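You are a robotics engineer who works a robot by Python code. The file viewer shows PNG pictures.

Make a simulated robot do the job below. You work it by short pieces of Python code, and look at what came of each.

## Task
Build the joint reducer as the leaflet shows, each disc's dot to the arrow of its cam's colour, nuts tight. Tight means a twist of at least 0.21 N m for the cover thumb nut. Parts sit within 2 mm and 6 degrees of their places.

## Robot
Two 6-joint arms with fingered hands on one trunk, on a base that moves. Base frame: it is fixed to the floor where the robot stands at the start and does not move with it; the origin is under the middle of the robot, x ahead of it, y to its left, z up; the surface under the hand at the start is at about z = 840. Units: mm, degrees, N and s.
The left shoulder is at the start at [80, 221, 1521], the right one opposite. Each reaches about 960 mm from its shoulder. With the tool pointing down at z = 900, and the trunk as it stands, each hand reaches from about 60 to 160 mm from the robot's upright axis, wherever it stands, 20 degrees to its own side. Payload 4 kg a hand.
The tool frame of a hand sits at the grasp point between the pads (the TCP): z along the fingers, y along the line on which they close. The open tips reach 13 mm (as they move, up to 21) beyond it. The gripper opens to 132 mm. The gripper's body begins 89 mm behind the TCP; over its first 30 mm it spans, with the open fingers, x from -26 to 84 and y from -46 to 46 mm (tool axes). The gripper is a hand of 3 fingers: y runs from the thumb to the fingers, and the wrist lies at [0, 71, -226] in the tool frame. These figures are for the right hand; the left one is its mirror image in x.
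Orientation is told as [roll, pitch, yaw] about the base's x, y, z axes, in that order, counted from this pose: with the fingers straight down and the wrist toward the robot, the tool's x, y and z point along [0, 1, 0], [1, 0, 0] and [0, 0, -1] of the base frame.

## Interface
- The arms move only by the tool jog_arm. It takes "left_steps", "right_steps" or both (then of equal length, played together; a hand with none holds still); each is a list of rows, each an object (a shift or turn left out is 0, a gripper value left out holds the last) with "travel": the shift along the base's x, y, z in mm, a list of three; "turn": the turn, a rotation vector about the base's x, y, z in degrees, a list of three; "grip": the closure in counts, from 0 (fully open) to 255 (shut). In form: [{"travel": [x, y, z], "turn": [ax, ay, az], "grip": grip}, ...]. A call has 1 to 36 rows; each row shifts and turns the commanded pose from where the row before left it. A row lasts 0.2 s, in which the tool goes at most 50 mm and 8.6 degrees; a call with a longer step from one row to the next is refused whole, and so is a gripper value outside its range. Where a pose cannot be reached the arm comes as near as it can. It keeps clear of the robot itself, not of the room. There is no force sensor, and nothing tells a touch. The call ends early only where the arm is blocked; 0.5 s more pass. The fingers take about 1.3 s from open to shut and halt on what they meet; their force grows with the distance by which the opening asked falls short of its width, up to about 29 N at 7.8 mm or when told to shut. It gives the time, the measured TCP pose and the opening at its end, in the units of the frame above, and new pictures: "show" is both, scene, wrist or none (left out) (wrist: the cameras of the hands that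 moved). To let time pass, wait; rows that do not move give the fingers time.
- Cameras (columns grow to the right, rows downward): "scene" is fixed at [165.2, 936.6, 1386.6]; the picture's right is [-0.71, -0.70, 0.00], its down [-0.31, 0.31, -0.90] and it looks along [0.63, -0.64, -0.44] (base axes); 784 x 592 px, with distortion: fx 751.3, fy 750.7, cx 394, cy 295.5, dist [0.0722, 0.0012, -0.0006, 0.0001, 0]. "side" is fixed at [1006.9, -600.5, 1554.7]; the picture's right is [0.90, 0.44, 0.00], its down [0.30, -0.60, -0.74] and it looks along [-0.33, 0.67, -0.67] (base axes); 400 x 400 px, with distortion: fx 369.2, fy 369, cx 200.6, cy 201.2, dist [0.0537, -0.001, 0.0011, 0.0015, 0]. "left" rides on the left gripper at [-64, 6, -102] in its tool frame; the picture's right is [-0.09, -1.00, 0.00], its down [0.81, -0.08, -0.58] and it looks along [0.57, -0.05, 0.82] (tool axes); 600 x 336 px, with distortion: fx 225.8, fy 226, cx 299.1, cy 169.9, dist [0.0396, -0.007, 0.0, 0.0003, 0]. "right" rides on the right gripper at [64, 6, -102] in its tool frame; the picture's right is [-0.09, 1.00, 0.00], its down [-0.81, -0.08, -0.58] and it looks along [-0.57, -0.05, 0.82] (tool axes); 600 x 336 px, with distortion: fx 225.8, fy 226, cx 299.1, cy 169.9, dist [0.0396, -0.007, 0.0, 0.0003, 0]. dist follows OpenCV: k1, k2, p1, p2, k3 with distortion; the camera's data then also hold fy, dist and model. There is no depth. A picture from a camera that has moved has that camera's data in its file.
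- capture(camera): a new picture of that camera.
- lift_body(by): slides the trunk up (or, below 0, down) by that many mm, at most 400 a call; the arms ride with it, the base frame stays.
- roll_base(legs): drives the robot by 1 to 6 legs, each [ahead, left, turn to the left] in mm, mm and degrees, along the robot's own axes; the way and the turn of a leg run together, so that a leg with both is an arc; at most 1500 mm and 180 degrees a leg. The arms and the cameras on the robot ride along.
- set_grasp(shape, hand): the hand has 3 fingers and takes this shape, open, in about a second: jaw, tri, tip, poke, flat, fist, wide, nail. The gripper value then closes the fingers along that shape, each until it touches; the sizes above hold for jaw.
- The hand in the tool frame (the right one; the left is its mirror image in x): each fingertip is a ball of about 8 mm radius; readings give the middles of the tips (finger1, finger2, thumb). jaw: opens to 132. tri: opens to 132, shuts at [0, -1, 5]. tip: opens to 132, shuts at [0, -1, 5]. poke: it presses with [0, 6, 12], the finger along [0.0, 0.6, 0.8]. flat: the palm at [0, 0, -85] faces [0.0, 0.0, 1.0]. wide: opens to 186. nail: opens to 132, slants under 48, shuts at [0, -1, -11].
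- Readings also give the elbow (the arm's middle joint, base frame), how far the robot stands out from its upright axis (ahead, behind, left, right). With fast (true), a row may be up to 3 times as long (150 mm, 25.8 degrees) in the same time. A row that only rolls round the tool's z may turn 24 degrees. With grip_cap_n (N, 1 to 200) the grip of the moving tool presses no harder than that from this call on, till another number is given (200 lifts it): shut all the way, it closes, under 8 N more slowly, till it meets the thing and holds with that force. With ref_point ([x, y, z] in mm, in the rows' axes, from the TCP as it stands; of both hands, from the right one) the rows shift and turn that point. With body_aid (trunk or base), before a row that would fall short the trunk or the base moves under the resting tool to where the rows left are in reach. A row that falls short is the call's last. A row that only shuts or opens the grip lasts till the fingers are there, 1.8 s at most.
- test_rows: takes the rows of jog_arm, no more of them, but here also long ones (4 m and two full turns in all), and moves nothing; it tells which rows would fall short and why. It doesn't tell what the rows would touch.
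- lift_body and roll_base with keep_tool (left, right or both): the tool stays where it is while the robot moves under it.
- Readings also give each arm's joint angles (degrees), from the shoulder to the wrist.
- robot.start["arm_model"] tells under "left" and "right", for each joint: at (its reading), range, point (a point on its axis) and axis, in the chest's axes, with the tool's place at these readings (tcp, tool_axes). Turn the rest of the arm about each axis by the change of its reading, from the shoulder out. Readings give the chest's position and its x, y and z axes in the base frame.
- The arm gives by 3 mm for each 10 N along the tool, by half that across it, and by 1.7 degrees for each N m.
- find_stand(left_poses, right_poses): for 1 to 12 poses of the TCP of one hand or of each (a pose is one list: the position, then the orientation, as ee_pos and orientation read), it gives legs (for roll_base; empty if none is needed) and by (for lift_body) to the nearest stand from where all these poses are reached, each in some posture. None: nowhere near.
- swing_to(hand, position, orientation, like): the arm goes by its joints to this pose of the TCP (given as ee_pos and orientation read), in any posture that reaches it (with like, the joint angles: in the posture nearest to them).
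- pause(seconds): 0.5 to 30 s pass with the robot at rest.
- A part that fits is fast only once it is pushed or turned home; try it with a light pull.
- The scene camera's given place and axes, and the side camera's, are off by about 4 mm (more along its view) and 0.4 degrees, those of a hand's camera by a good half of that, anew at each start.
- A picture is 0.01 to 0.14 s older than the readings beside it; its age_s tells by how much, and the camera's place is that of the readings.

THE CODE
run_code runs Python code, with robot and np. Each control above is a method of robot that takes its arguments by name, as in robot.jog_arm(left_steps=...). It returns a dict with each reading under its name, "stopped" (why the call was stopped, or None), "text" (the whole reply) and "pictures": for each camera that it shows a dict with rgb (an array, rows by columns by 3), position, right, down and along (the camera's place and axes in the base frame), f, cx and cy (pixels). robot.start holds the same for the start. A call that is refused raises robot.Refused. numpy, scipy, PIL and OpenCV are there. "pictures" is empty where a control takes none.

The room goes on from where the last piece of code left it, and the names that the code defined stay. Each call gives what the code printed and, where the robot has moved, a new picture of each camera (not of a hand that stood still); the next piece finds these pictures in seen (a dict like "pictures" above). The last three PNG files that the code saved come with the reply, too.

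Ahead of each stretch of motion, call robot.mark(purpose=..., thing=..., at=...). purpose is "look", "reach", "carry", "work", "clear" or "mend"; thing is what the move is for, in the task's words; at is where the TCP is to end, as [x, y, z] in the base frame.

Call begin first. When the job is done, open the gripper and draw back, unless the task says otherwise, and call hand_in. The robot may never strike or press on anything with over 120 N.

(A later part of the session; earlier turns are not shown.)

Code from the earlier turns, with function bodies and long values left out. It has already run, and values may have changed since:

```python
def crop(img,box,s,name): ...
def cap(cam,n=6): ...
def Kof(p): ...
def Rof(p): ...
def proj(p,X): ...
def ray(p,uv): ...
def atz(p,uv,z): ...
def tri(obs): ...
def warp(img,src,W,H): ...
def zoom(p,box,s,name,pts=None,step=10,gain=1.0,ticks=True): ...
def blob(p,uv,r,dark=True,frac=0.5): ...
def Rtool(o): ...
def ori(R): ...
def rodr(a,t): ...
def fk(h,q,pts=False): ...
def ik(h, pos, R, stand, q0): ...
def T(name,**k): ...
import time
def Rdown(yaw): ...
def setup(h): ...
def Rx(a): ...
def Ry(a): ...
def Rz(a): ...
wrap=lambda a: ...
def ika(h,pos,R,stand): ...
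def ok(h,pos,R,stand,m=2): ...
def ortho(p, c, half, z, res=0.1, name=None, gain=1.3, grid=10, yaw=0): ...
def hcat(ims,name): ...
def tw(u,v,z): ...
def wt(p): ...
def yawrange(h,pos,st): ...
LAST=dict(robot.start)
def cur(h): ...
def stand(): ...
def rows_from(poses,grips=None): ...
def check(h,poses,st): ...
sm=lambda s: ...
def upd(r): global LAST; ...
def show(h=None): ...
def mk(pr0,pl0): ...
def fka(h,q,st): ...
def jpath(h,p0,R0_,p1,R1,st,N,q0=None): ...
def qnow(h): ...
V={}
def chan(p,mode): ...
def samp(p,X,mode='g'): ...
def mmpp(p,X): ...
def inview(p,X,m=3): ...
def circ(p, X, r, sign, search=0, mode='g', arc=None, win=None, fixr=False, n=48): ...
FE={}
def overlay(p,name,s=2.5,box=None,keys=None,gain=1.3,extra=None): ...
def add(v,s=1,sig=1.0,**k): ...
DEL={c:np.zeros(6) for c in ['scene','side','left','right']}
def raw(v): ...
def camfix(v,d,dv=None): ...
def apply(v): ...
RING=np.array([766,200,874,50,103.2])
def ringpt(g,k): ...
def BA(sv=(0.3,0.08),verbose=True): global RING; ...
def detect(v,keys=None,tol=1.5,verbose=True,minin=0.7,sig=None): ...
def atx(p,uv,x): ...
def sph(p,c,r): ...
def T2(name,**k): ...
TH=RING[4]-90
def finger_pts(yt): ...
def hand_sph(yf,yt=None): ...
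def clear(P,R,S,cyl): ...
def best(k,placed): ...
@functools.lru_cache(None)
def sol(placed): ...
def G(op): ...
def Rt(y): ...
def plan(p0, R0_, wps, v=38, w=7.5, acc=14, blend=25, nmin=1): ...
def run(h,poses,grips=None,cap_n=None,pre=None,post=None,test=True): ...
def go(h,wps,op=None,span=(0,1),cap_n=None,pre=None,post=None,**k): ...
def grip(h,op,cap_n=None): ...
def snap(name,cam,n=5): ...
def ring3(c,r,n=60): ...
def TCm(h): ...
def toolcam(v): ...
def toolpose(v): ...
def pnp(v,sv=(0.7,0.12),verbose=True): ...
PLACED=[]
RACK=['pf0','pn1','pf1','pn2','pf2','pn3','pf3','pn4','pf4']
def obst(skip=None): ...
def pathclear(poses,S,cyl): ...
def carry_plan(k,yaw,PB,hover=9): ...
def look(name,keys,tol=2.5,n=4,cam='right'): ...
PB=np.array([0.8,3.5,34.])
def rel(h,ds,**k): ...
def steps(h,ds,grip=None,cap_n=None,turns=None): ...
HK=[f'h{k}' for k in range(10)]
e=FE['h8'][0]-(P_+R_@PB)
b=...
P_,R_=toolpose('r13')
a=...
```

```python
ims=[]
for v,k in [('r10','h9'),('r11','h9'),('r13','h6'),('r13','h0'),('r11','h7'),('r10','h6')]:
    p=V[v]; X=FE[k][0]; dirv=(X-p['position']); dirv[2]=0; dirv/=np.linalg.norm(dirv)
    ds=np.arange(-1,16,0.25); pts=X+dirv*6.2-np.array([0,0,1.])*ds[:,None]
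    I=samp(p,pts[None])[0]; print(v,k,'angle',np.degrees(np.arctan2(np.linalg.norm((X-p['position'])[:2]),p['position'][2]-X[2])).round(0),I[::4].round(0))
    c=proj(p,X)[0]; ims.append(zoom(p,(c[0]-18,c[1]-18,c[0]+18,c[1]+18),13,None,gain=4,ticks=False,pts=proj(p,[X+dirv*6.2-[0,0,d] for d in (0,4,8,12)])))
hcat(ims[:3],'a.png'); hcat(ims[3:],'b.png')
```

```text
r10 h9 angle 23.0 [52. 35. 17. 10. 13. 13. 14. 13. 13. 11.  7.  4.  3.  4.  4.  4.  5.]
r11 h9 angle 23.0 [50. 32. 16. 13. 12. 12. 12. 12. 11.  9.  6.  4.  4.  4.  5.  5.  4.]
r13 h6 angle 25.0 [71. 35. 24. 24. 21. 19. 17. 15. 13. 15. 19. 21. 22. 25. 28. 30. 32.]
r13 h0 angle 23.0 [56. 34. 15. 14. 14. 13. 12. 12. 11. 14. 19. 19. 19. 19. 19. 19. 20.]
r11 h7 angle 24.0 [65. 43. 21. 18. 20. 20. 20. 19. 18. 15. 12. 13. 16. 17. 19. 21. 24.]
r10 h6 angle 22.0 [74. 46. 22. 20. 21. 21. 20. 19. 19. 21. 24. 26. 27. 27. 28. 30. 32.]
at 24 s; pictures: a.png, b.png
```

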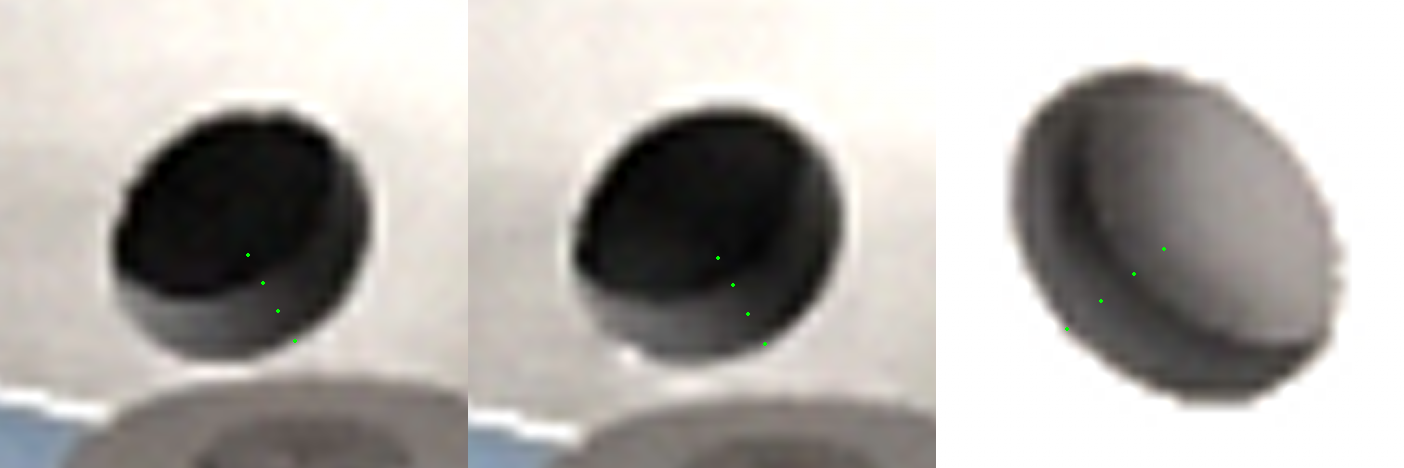

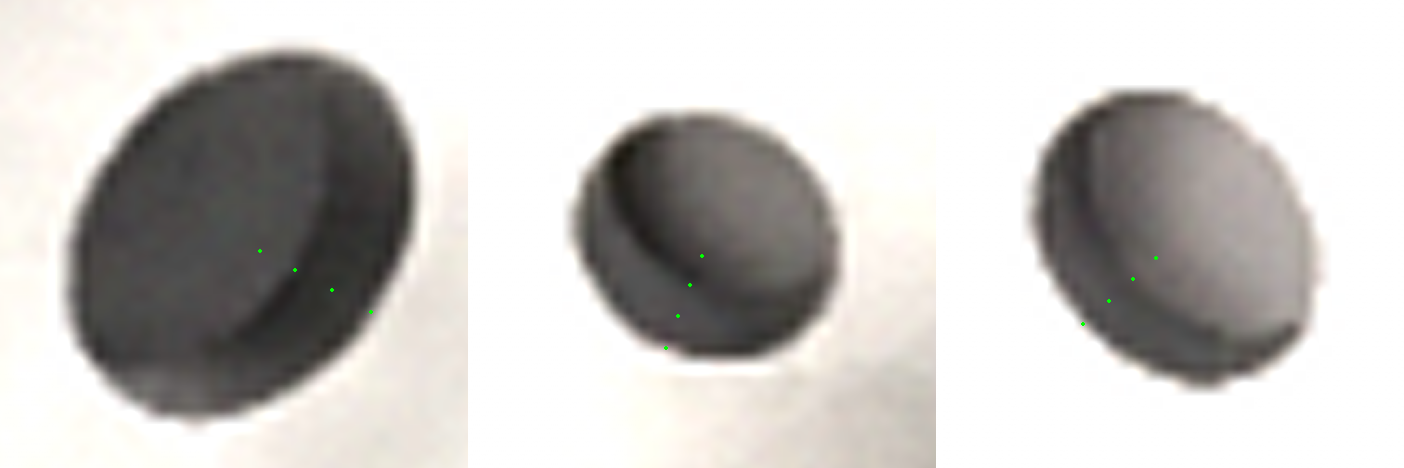

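```python
ZT=903.5; PLACED.append(8)
EST={}
def setest(v): h=V[v]['cam']; EST[h]=(LAST['time_s'],)+toolpose(v)
_cur=cur
def cur(h):
    if h in EST and EST[h][0]==LAST['time_s']: return EST[h][1].copy(),EST[h][2].copy()
    return _cur(h)
_look=look
def look(name,keys,**k): _look(name,keys,**k); setest(name)
setest('r13')
PG=np.array([0.3,4.2,-2.5])   # pin top in the tool frame at the grasp
def pickpose(pin,yaw): R=Rt(yaw); return FE[pin][0]-R@PG,R
def pickclear(pin,yaw): P,R=pickpose(pin,yaw); return min(clear(P+[0,0,dz],R,hand_sph(16),obst(pin)) for dz in (0,10)) if all(ok('right',P+[0,0,dz],R,stand(),4) for dz in (0,60,90)) else -9
for yaw in (170,138,126,120,206,174,108): print(yaw,{k:round(pickclear(k,yaw)) for k in RACK})
def travel(h,P1,R1,S,cyl,z0=925,need=9,blend=30,zmax=1000):
    P0,R0_=cur(h)
    for zt in range(z0,zmax+1,5):
        wp=[(np.r_[P0[:2],max(zt,P0[2]+.1)],R0_),(np.r_[P1[:2],max(zt,P1[2]+.1)],R1),(P1,R1)]
        poses=plan(P0,R0_,wp,blend=blend); c=pathclear(poses,S,cyl)
        pp=np.array([p0+(p1-p0)*t for (p0,_),(p1,_) in zip(poses[:-1],poses[1:]) for t in(.25,.5,.75,1)])
        far=(np.linalg.norm(pp[:,:2]-P1[:2],axis=1)>1.5)&(np.linalg.norm(pp[:,:2]-P0[:2],axis=1)>1.5)
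        if c[far].min()>need or (zt>=980 and c[far].min()>4): break
    print('travel z',zt,'clear',c[far].min().round(1),c.min().round(1),'rows',len(poses)-1,check(h,poses,stand())); return poses
def to_pin(pin,yaw,release=True):
    P,R=pickpose(pin,yaw); poses=travel('right',P+[0,0,20],R,hand_sph(16),obst())
    if release:
        robot.mark(purpose='clear',thing='ring pin',at=cur('right')[0].tolist())
        upd(robot.jog_arm(right_steps=[{'grip':int(G(14))}]))
    robot.mark(purpose='reach',thing='ring pin',at=P.tolist())
    run('right',poses)
```

```text
170 {'pf0': 19, 'pn1': 0, 'pf1': 6, 'pn2': -9, 'pf2': -9, 'pn3': -9, 'pf3': -9, 'pn4': 0, 'pf4': 6}
138 {'pf0': 15, 'pn1': 11, 'pf1': 4, 'pn2': 4, 'pf2': 4, 'pn3': 4, 'pf3': 4, 'pn4': 4, 'pf4': 4}
126 {'pf0': 9, 'pn1': 9, 'pf1': 1, 'pn2': 1, 'pf2': 1, 'pn3': 1, 'pf3': 1, 'pn4': 1, 'pf4': 1}
120 {'pf0': 6, 'pn1': 6, 'pf1': 1, 'pn2': 1, 'pf2': 1, 'pn3': 1, 'pf3': 1, 'pn4': 1, 'pf4': 1}
206 {'pf0': 9, 'pn1': 6, 'pf1': 4, 'pn2': 6, 'pf2': 4, 'pn3': 6, 'pf3': 4, 'pn4': 6, 'pf4': 4}
174 {'pf0': 18, 'pn1': -1, 'pf1': -9, 'pn2': -9, 'pf2': -9, 'pn3': -1, 'pf3': 7, 'pn4': -1, 'pf4': 7}
108 {'pf0': 0, 'pn1': 0, 'pf1': 0, 'pn2': 0, 'pf2': 0, 'pn3': 0, 'pf3': 0, 'pn4': 1, 'pf4': 1}
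at 24 s; pictures: none, as the robot has not moved
```

```python
to_pin('pf0',138)
snap('r14','right',4); snap('sc14','scene')
P14,R14=toolpose('r14'); print(P14,cur('right')[0])
overlay(V['r14'],'a.png',keys=RACK+HK,gain=1.2,extra=[('k',np.r_[FE['pn0'][0][:2],854.3],6.8)])
zoom(V['sc14'],(395,280,475,345),14,'b.png',gain=1.8,pts=np.vstack([proj(V['sc14'],ring3(np.r_[FE['h8'][0][:2],903],5))]))
```

```text
travel z 950 clear 9.1 2.3 rows 11 ............
right at [746.2   8.2 898.3] err [-0.62 -0.58 -1.53] rot [-0.36 -0.03  0.  ] open 15.4 chest 1580.2 t 28.1
[746.82650065   8.00145877 898.668992  ] [746.2   8.2 898.3]
at 28 s; pictures: scene, right, side, a.png, b.png
```

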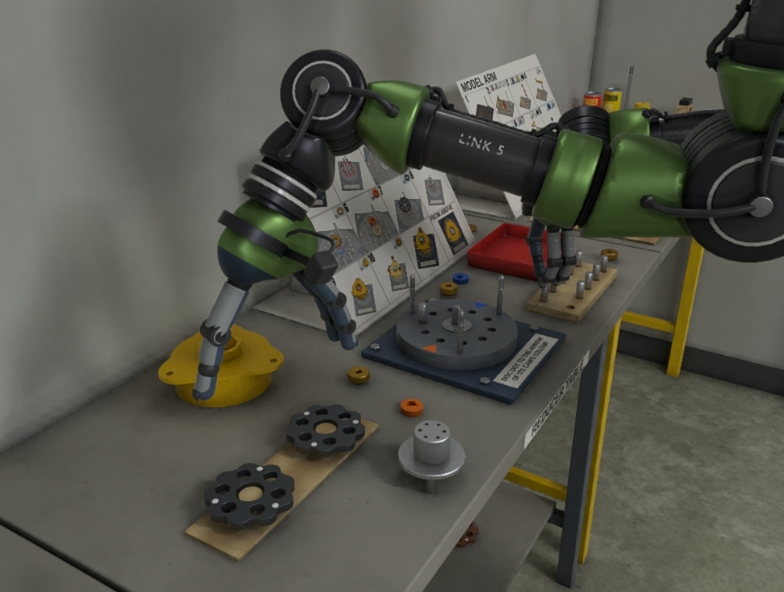

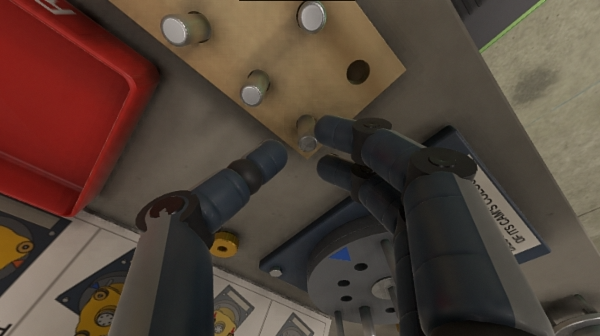

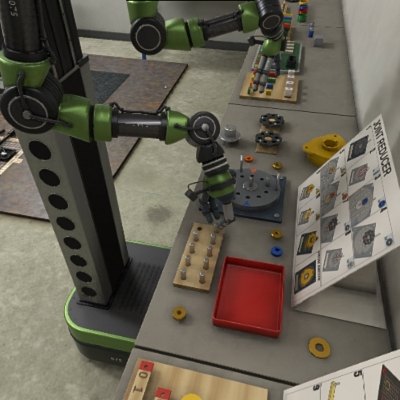

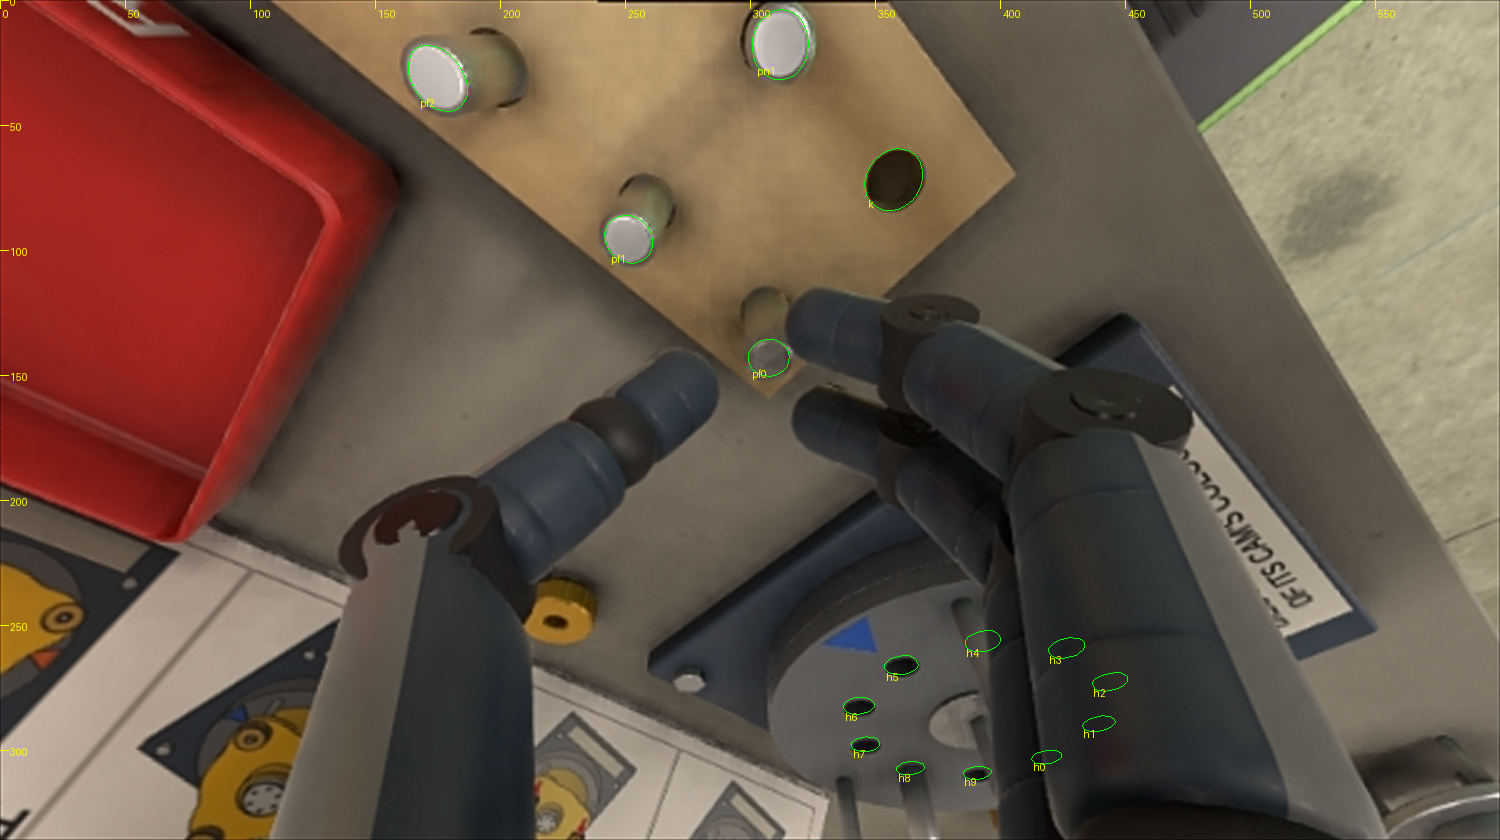

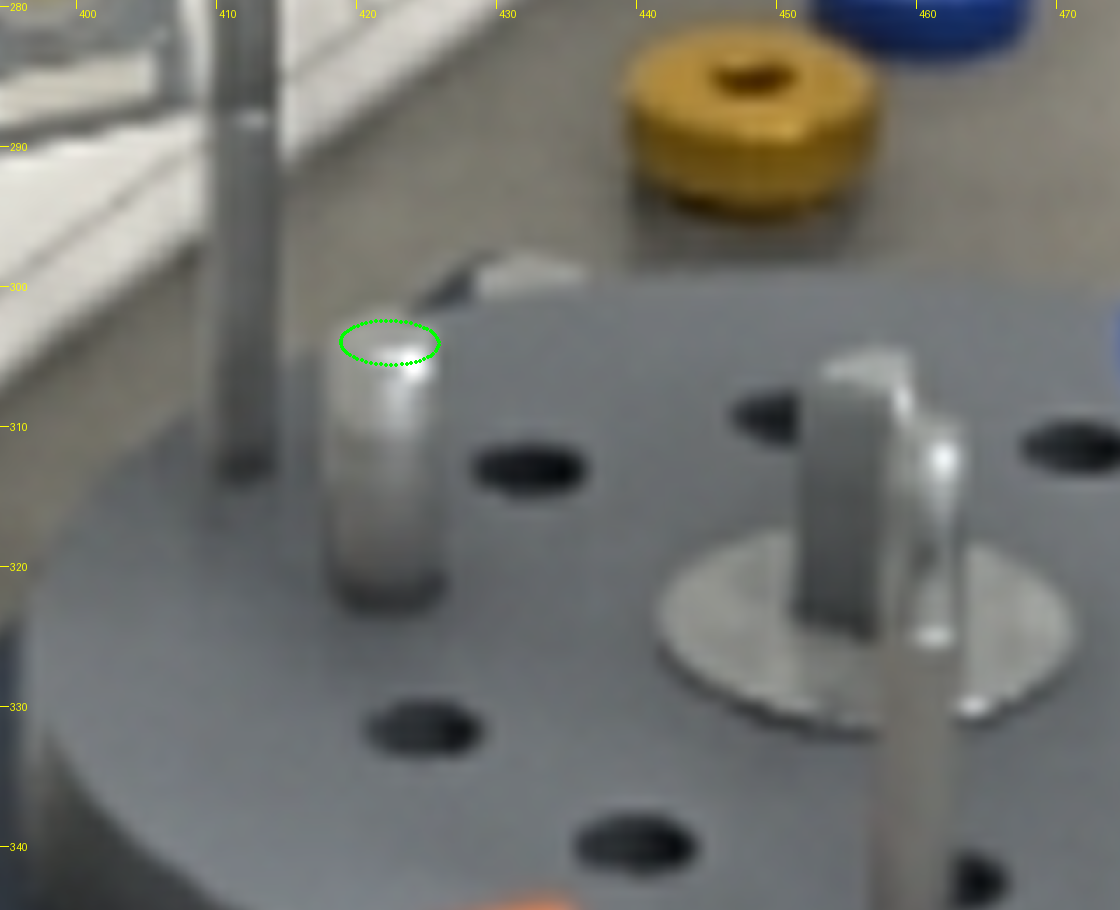

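```python
for k in ['pn0']+RACK: FE['k'+k]=[np.r_[FE[k][0][:2],854.3],6.8,-1]
EMPTY=['kpn0']
detect('r9',['kpn0','pn1','pn2','pn3','pn4','pf2','pf3','pf4','nB'],tol=2.5)
detect('r14',['kpn0','pn1','pf1','pf2','h5','h6','h7','nB'],tol=2.5)
detect('sc14',['kpn0']);detect('sd9',['kpn0'])
GROUPS=['p','n','u','c','b','d','k']
t0=time.time(); BA(sv=(0.7,0.1)); print(time.time()-t0)
C0=RING[:2].copy()
print({k:v[0].round(1).tolist() for k,v in FE.items() if k[0] in 'pn' or k=='kpn0'})
print(toolpose('r14')[0],cur('right')[0])
```

```text
r9 kpn0:6.8 pn1:4.6 pn2:4.6 pn3:4.6 pn4:4.7 pf2:5.1 pf3:5.1 pf4:5.1 nB:4.5
r14 kpn0:6.8 pn1:4.9 pf1:4.6 pf2:4.6 h5:6.2 h6:6.1 h7:6.1 nB:4.7
sc14 kpn0:6.5
sd9 kpn0:6.1
scene [ 1.16  3.96 -1.56  0.16 -0.21 -0.04] +- [1.35 1.69 1.6  0.07 0.07 0.07]
side [-0.25 -0.6   3.16  0.12  0.24  0.15] +- [2.74 2.88 2.54 0.16 0.16 0.15]
left [ 0.92  0.62 -0.31  0.11  0.04  0.2 ] +- [0.68 0.87 1.33 0.07 0.07 0.08]
right [-1.09 -0.01  3.33 -0.21 -0.27 -0.21] +- [0.44 0.9  1.37 0.08 0.08 0.07]
ring [763.12 200.12 873.15  49.92 103.36] [0.39 0.37 1.65 0.09 0.07]
left0 15 rms 0.08 [-0.25 -0.04  0.12 -0.01  0.03  0.09] {}
left1 17 rms 0.06 [ 0.57 -0.23  0.12  0.04 -0.01 -0.04] {}
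left2 28 rms 0.26 [ 0.03  0.15 -0.32 -0.01  0.05 -0.01] {}
left3 17 rms 0.1 [ 0.36  0.28  0.3  -0.01 -0.01 -0.  ] {}
r10 4 rms 0.04 [-0.03 -0.37  0.41 -0.02 -0.01  0.02] {}
r11 4 rms 0.06 [-1.28 -0.23  0.83  0.    0.06 -0.05] {}
r12 3 rms 0.05 [ 0.1   0.11  0.44 -0.   -0.02  0.03] {}
r13 3 rms 0.03 [-0.1   0.13 -0.   -0.    0.    0.02] {}
r14 8 rms 0.12 [ 0.32  0.54 -1.15 -0.04  0.03  0.02] {}
r4 10 rms 0.22 [ 0.15  0.27 -0.84 -0.03  0.01 -0.06] {}
r9 9 rms 0.15 [ 0.21 -0.74 -0.18  0.01  0.03 -0.05] {}
right0 4 rms 0.11 [-0.08  0.42  0.49  0.01 -0.02 -0.01] {}
right1 4 rms 0.05 [-0.09 -0.76  0.08 -0.07  0.   -0.02] {}
right2 3 rms 0.11 [ 0.05  0.3   0.25  0.03 -0.05  0.04] {}
right3 17 rms 0.15 [ 0.14  0.13 -0.4   0.02  0.01  0.05] {}
sc14 1 rms 0.06  {}
scene0 33 rms 0.12  {}
sd9 1 rms 0.1  {}
side0 18 rms 0.13  {}
7.531955003738403
{'pn0': [700.5, 0.5, 881.0], 'pf0': [743.3, 10.5, 881.0], 'pn1': [709.4, -38.5, 881.0], 'pf1': [752.4, -28.2, 881.0], 'pn2': [718.8, -77.1, 881.0], 'pf2': [761.7, -66.9, 881.0], 'pn3': [728.2, -115.9, 881.0], 'pf3': [770.9, -105.9, 881.0], 'pn4': [737.4, -154.7, 881.0], 'pf4': [780.2, -144.7, 881.0], 'nA': [772.1, -237.6, 853.9], 'nB': [885.6, 75.2, 853.9], 'nC': [794.3, 362.7, 853.9], 'kpn0': [700.5, 0.7, 853.3]}
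[747.07531009   8.47889579 897.46079467] [746.2   8.2 898.3]
at 28 s; pictures: none, as the robot has not moved
```

```python
new=DEL['right'].copy(); DEL['right']=np.array([-0.84,-0.05,2.78,-0.06,-0.27,-0.15]); po,Ro=TCm('right'); DEL['right']=new; pn_,Rn=TCm('right')
PB=pn_+Rn.T@(Ro@(PB-po)); PG=pn_+Rn.T@(Ro@(np.array([0.3,4.3,-2.5])-po)); print(PB,PG)
ZB=RING[2]; ZT=ZB+28.6; ZP=FE['pf0'][0][2]
for k in RACK: FE['k'+k][0]=np.r_[FE[k][0][:2],FE['kpn0'][0][2]]
STUD=[np.r_[C0+74*np.array([np.cos(np.radians(TH+a)),np.sin(np.radians(TH+a))])] for a in (0,120,240)]
CY0=[(s_,4,935) for s_ in STUD]+[(C0,7,905)]
def obst(skip=None): return CY0+[(FE[f'h{j}'][0],6,ZT) for j in PLACED if j!=skip]+[(FE[k][0],6,ZP) for k in RACK if k!=skip]+[(C0,87,ZB)]
setest('r14')
def pintop(v):
    t=toolcam(v); t.pop('_cg',None); return t
def take(pin,yaw,tag):
    P,R=pickpose(pin,yaw)
    go('right',[(P+[0,0,11],R),(P+[0,0,0.5],R)],v=12,acc=8)
    look(tag+'a',[k for k in RACK if k!=pin]+EMPTY+['nB','nA'])
    P_,R_=cur('right'); g=R_.T@(FE[pin][0]-P_); print('pin top in tool',g.round(2),'wanted',PG.round(2))
    return g
g=take('pf0',138,'p2')
zoom(V['p2a'],(270,110,340,180),12,'a.png',gain=1.6,pts=proj(V['p2a'],ring3(FE['pf0'][0],4.7)))
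```

```text
[ 0.81274418  3.26763048 34.57764672] [ 0.2210788   4.03890234 -1.92160083]
right at [746.3   8.2 880.4] err [-0.67 -0.59  0.81] rot [-0.45  0.02  0.  ] open 15.4 chest 1580.2 t 29.0
p2a pf1:4.8 pf2:4.6 kpn0:6.8 nB:4.1
pnp p2a 4 dv [-0.47  0.55  0.31  0.05  0.02 -0.11] rms px 0.18
pin top in tool [ 0.25  4.45 -0.57] wanted [ 0.22  4.04 -1.92]
at 29 s; pictures: scene, right, side, a.png
```

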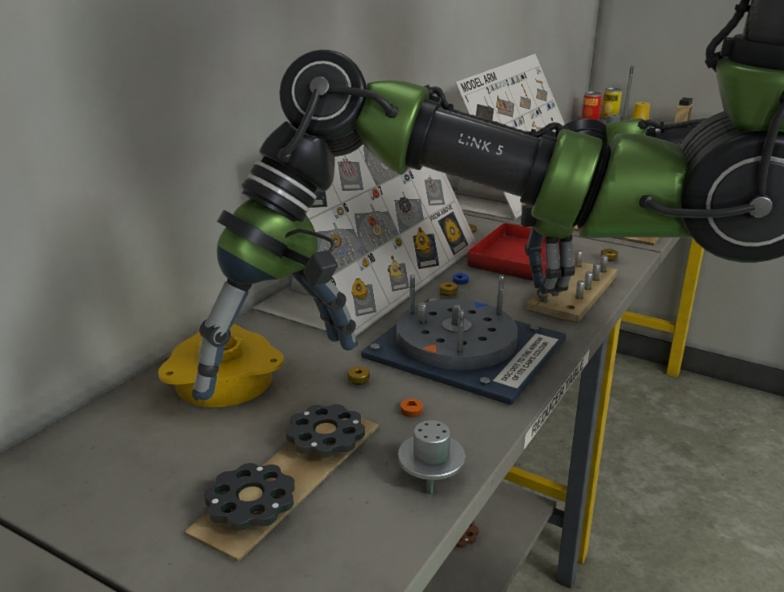

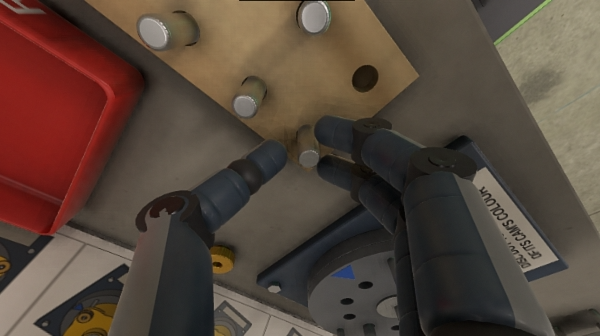

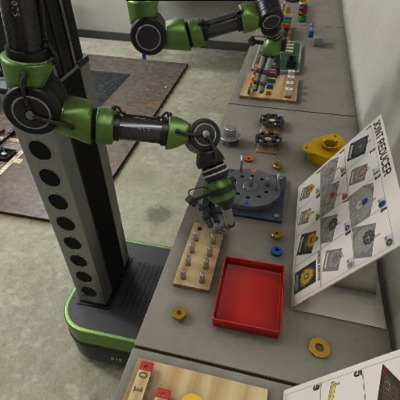

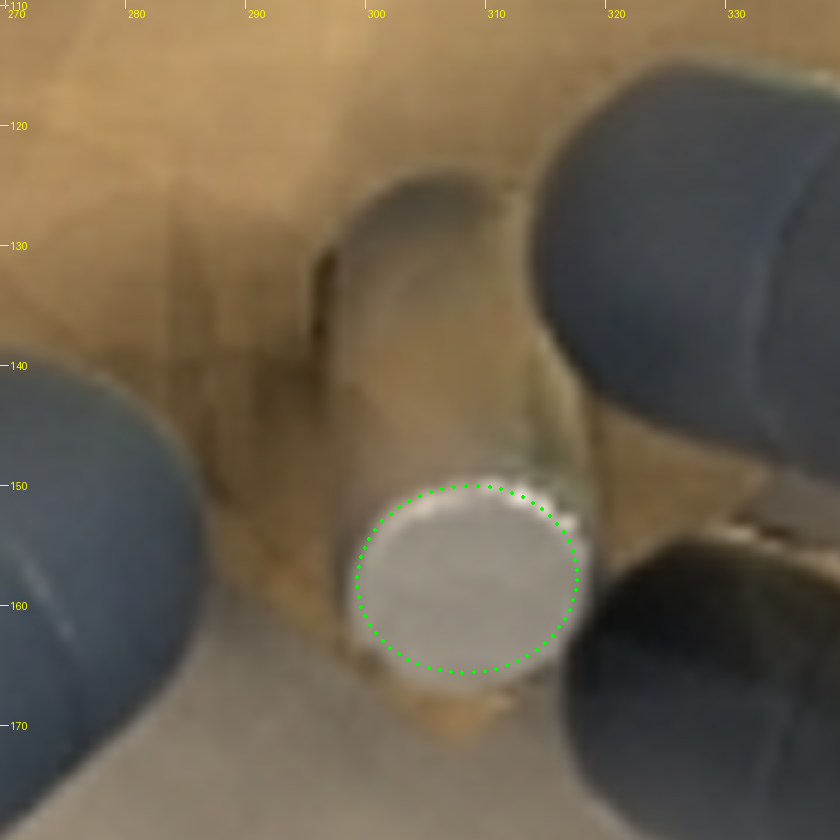

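```python
def carry(pin,k,yaw,g,tag,hover=5.5):
    global PBn
    Pe,Re=cur('right')
    grip('right',2.6); EST['right']=(LAST['time_s'],Pe,Re)
    snap(tag+'g','right',2)
    RACK.remove(pin); EMPTY.append('k'+pin)
    PBn=np.array([g[0]+0.35,g[1]-0.8,g[2]+36.5])
    R=Rt(yaw); Ph=FE[f'h{k}'][0]+[0,0,hover]-R@PBn
    S=np.vstack([hand_sph(9),np.c_[np.tile(PBn[:2],(5,1)),PBn[2]-6-7*np.arange(5),np.full(5,6)]])
    poses=travel('right',Ph,R,S,obst(),z0=940)
    robot.mark(purpose='carry',thing='ring pin',at=(Ph-[0,0,hover+8]).tolist())
    run('right',poses); return peek(k,tag+'b')
def peek(k,tag,name='a.png'):
    look(tag,[f'h{j}' for j in range(10) if j!=k and j not in PLACED]+['nB','nC']+[f't{j}' for j in PLACED if f't{j}' in FE])
    P_,R_=cur('right'); e=FE[f'h{k}'][0]-(P_+R_@PBn); print('to hole',e.round(2),'in tool',(R_.T@e).round(2),'ori',ori(R_).round(2))
    p=V[tag]; gain=110/np.percentile(p['f32'][110:145,285:300].mean(2),80)
    a=zoom(p,(280,105,330,175),12,None,gain=gain); t=toolcam(tag)
    b=zoom(p,(280,105,330,175),12,None,gain=gain,pts=np.vstack([proj(t,ring3(PBn-[0,0,1],5.8)),proj(p,ring3(FE[f'h{k}'][0],6.25,30)),proj(t,ring3([0.2,4.4,PBn[2]-36.5],4.7))]))
    hcat([a,b],name); return e
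e=carry('pf0',7,170,g,'p2')
```

```text
right opening 4.8 [[11.6, 5.2, 2.9], [-12.4, 9.6, 4.1], [0.7, -7.6, 1.5]] [746.4, 8.1, 880.0] None
travel z 960 clear 9.2 5.4 rows 11 ............
right at [814.6 199.5 913.8] err [-1.88  2.61 -0.78] rot [0.39 0.22 0.3 ] open 2.4 chest 1578.0 t 33.2
p2b h2:6.3 h3:6.3 h4:6.4 h5:6.4 h6:6.3 nC:4.2
pnp p2b 6 dv [ 0.71  0.17 -0.63  0.08 -0.07  0.01] rms px 0.1
to hole [ 1.07 -3.65 -3.8 ] in tool [ 3.74 -0.84  3.76] ori [-5.5000e-01  3.0000e-02 -1.7643e+02]
at 34 s; pictures: scene, right, side, a.png
```

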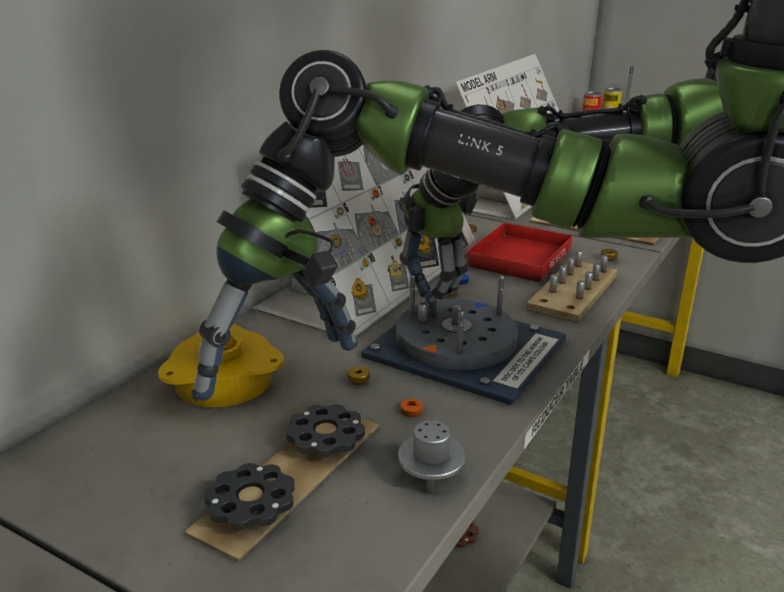

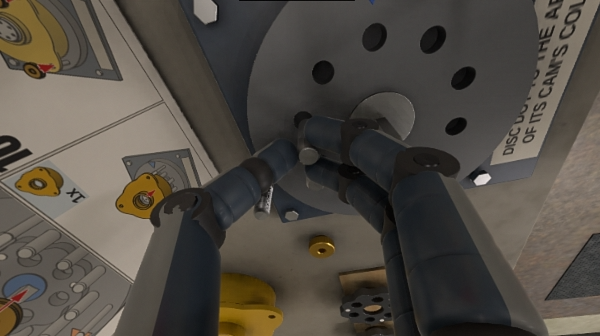

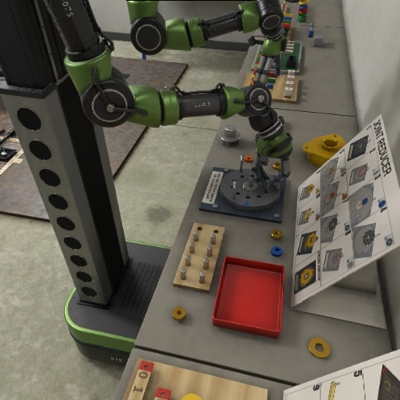

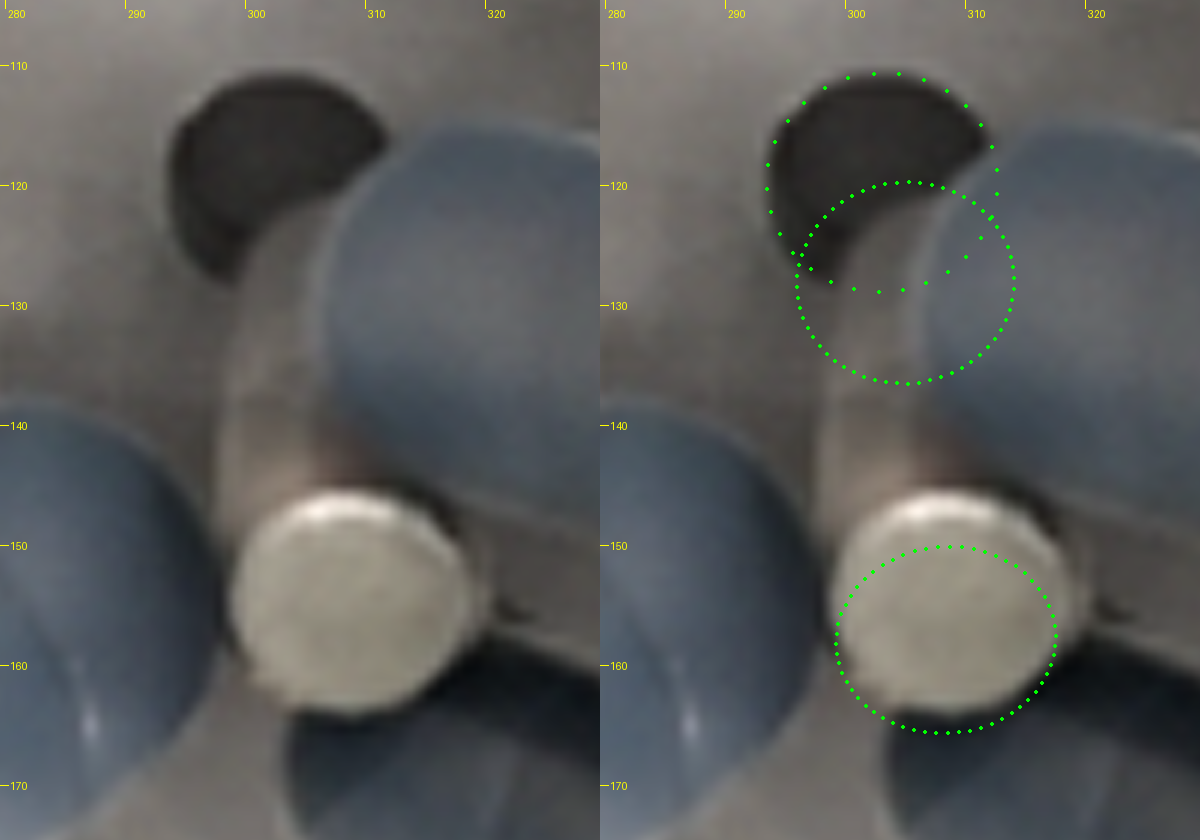

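```python
show('right'); snap('sc15','scene',8); snap('sd15','side',8)
P_,R_=cur('right')
cands=[np.array([-0.7,5.2,36.]),np.array([-1.8,5.2,38.5])]
hcat([zoom(V['p2g'],(280,105,330,175),12,None,gain=2.2)]+[zoom(V['p2b'],(280,105,330,175),12,None,gain=2.5,pts=proj(toolcam('p2b'),ring3(c-[0,0,1],5.8))) for c in cands[:1]],'a.png')
hcat([zoom(V['sc15'],(415,280,450,325),18,None,gain=2,pts=np.vstack([proj(V['sc15'],ring3(P_+R_@(c-[0,0,.5]),5.3,20))])) for c in cands],'b.png')
zoom(V['sd15'],(250,165,285,205),22,'c.png',gain=2,pts=proj(V['sd15'],ring3(P_+R_@cands[0],5.3,20)))
```

```text
right [814.6, 199.5, 913.8] [-0.4, -0.2, -176.3] open 2.4 [[11.3, 12.1, 6.2], [-12.0, 8.0, 4.9], [-0.1, -10.3, 4.1]] [-32.6, 4.0, 0.0, 80.8, -30.9, -57.0, -126.4]
t 33.2 stop None base [336.0, 94.4, 13.6] chest [338.0, 98.5, 1578.0]
at 34 s; pictures: a.png, b.png, c.png
```

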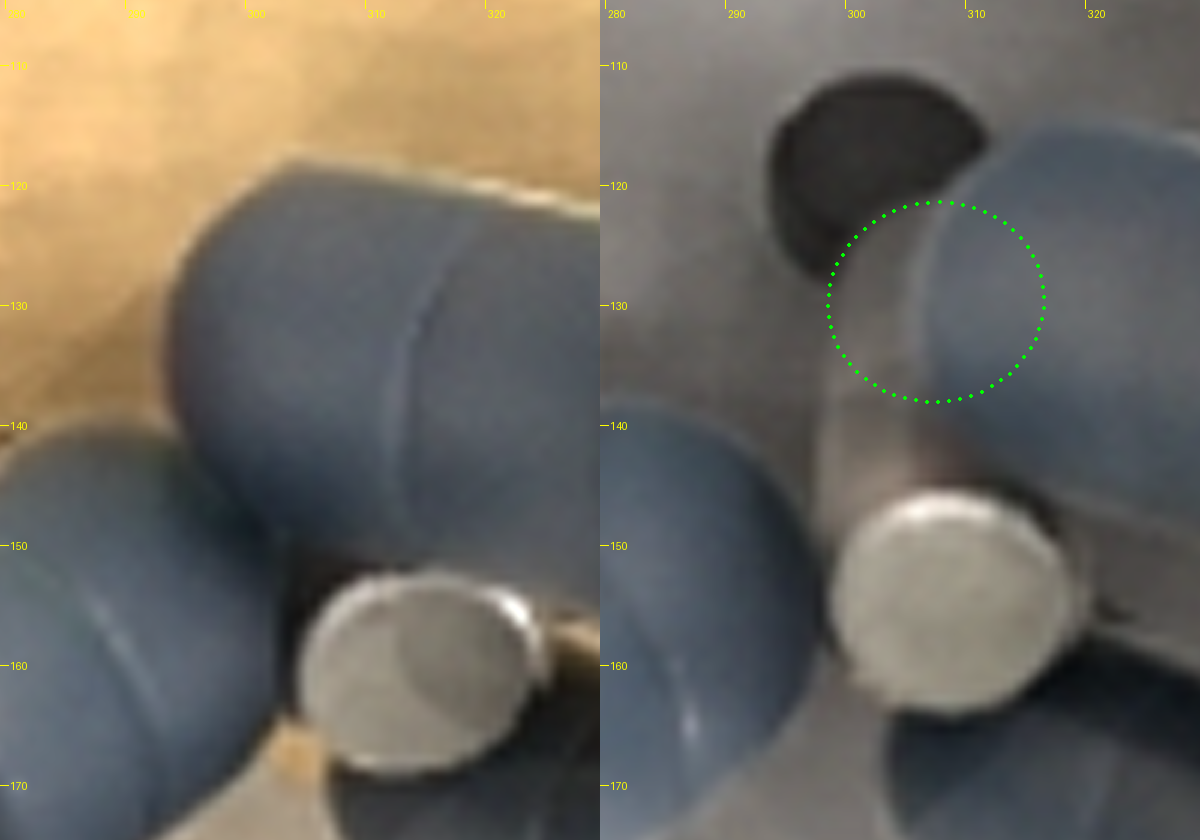

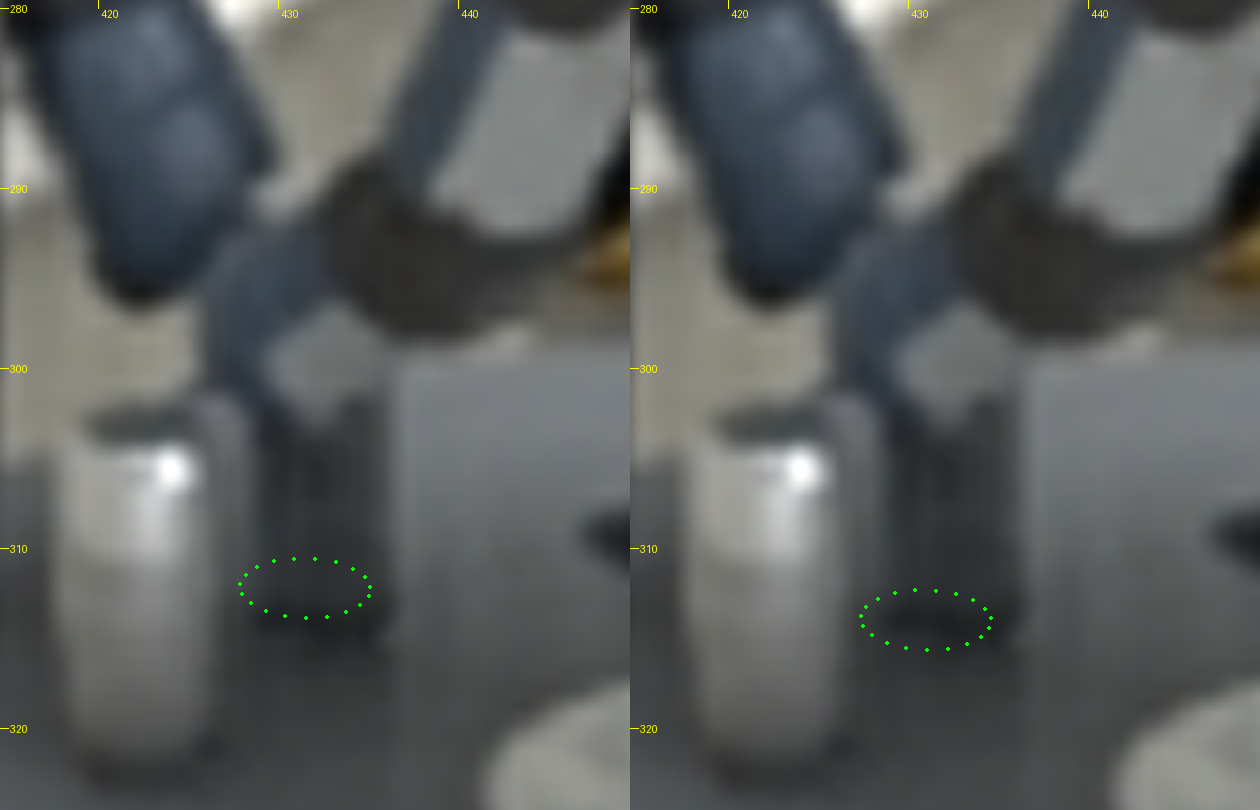

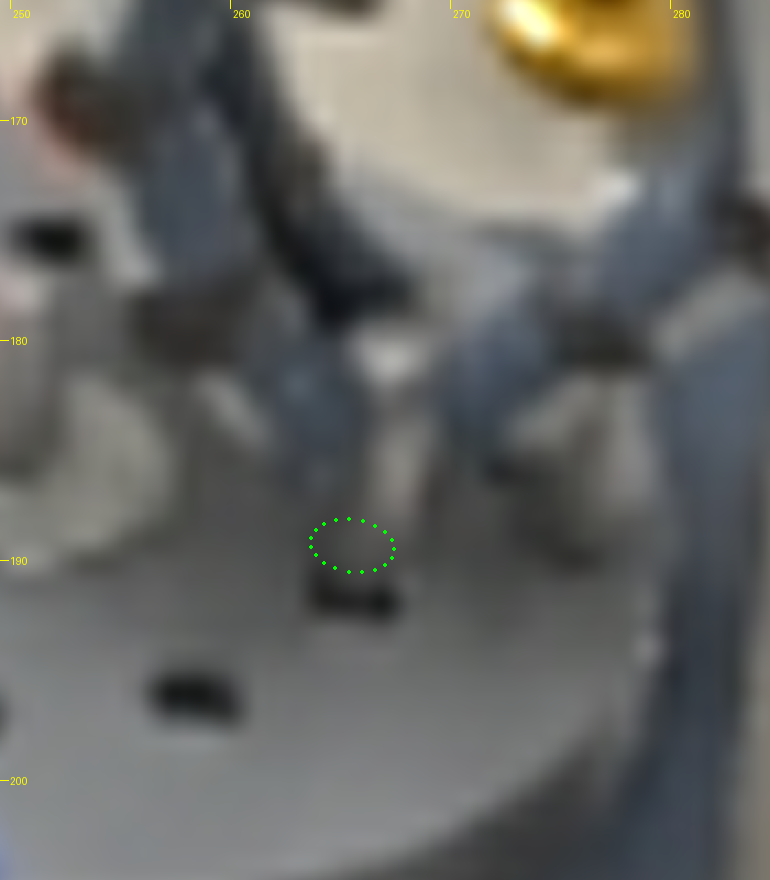

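```python
PBn=np.array([-0.4,5.2,35.6]); P_,R_=cur('right'); e=FE['h7'][0]-(P_+R_@PBn); print(e)
steps('right',[[e[0],e[1],0]],turns=[-np.array([0.5,0.05,0])])
e=peek(7,'p2c')
```

```text
[ 2.67965135 -4.53989464 -4.13410839]
moved [ 1.8 -7.6  1.1] asked [ 2.7 -4.5  0. ] at [817.2 192.6 914. ] open 2.6 
p2c h2:6.3 h3:6.3 h4:6.4 h5:6.3 h6:6.3 nC:4.0
pnp p2c 6 dv [-0.    0.8  -0.22  0.14 -0.02  0.08] rms px 0.14
to hole [ 0.03  1.51 -4.46] in tool [-1.52 -0.14  4.46] ori [ 1.4000e-01 -1.7000e-01 -1.7644e+02]
at 35 s; pictures: scene, right, side, a.png
```

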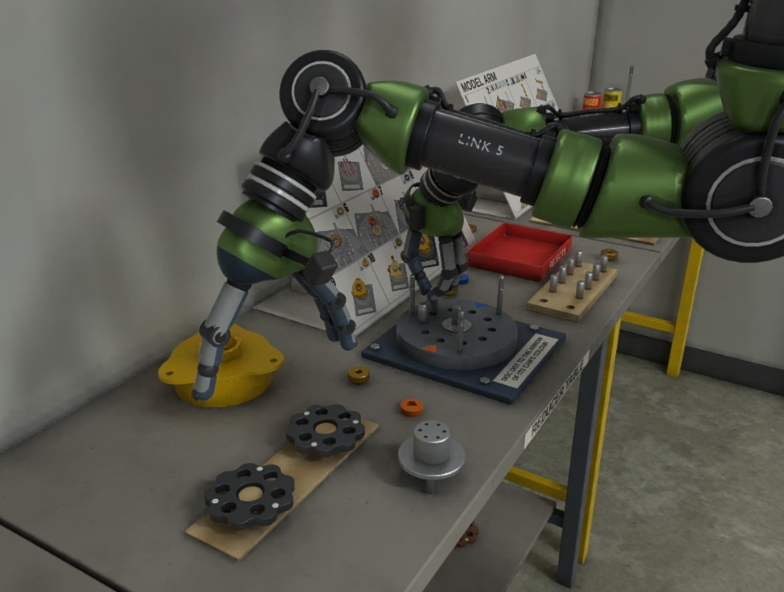

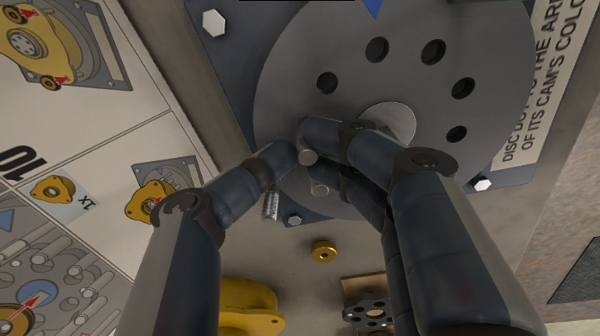

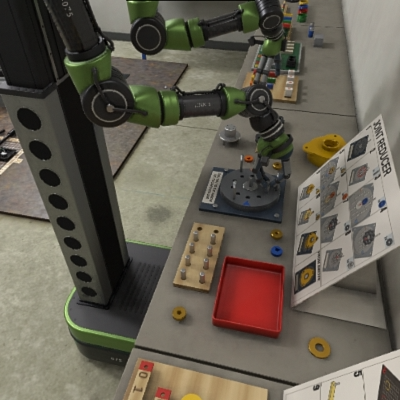

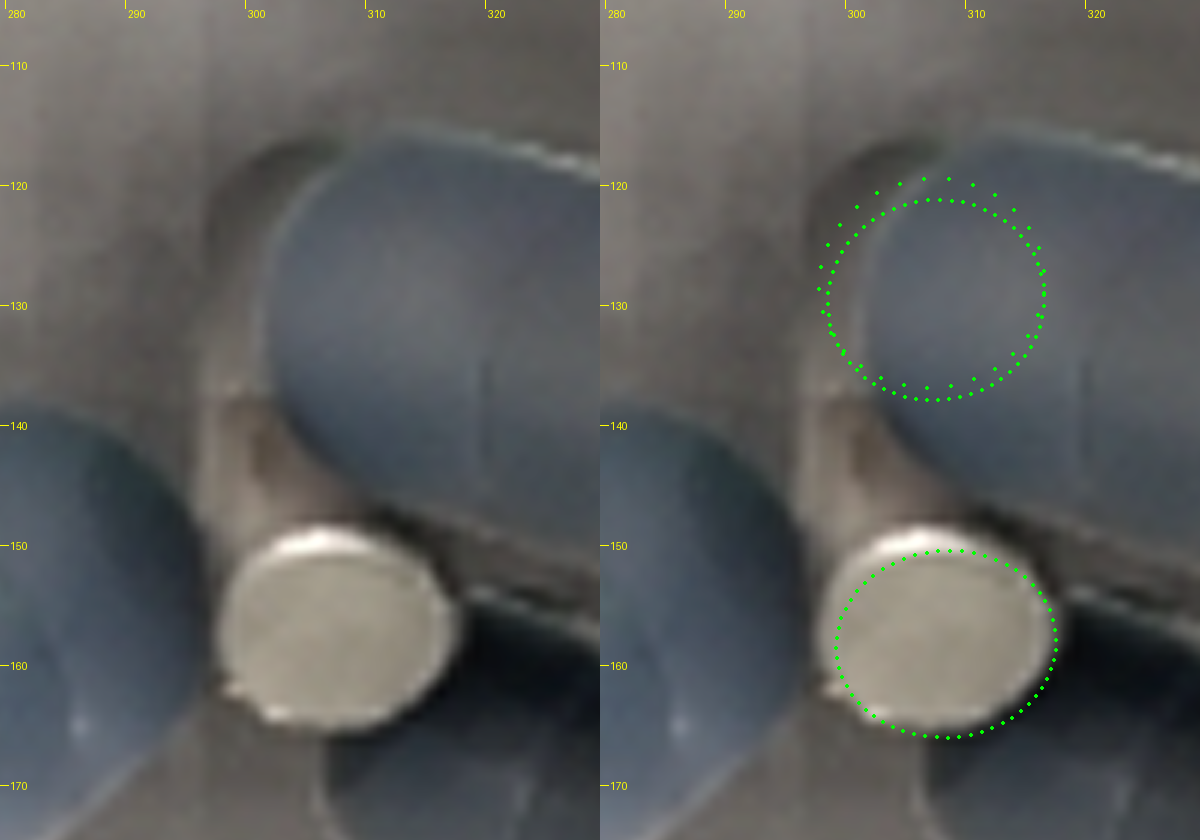

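```python
show('right')
look('p2d',[f'h{j}' for j in range(2,7)]+['nC']); snap('sc16','scene',8); snap('sd16','side',8)
P_,R_=cur('right'); c=np.array([2.4,3.8,35.6])
print('hole in tool',R_.T@(FE['h7'][0]-P_))
hcat([zoom(V['p2d'],(280,105,330,175),12,None,gain=2.5,pts=proj(toolcam('p2d'),ring3(c-[0,0,1],5.8))),zoom(V['p2d'],(250,100,370,230),6.5,None,gain=2.2)],'a.png')
hcat([zoom(V['sc16'],(415,280,450,325),18,None,gain=2.5,pts=np.vstack([proj(V['sc16'],ring3(P_+R_@(c-[0,0,.5]),5.3,20))])),zoom(V['sd16'],(250,165,285,205),20,None,gain=2,pts=proj(V['sd16'],ring3(P_+R_@c,5.3,20)))],'b.png')
```

```text
right [817.2, 192.6, 914.0] [0.2, -0.1, -176.5] open 2.6 [[11.9, 8.8, 4.7], [-12.5, 9.8, 6.1], [0.3, -11.4, 4.0]] [-32.0, 4.0, 0.0, 80.9, -30.9, -57.3, -127.3]
t 35.1 stop None base [336.0, 94.4, 13.6] chest [338.1, 98.4, 1578.0]
p2d h2:6.3 h3:6.3 h4:6.4 h5:6.3 h6:6.3 nC:4.0
pnp p2d 6 dv [-0.    0.81 -0.22  0.13 -0.02  0.07] rms px 0.13
hole in tool [-1.92154779  5.05781235 40.05680766]
at 35 s; pictures: a.png, b.png
```

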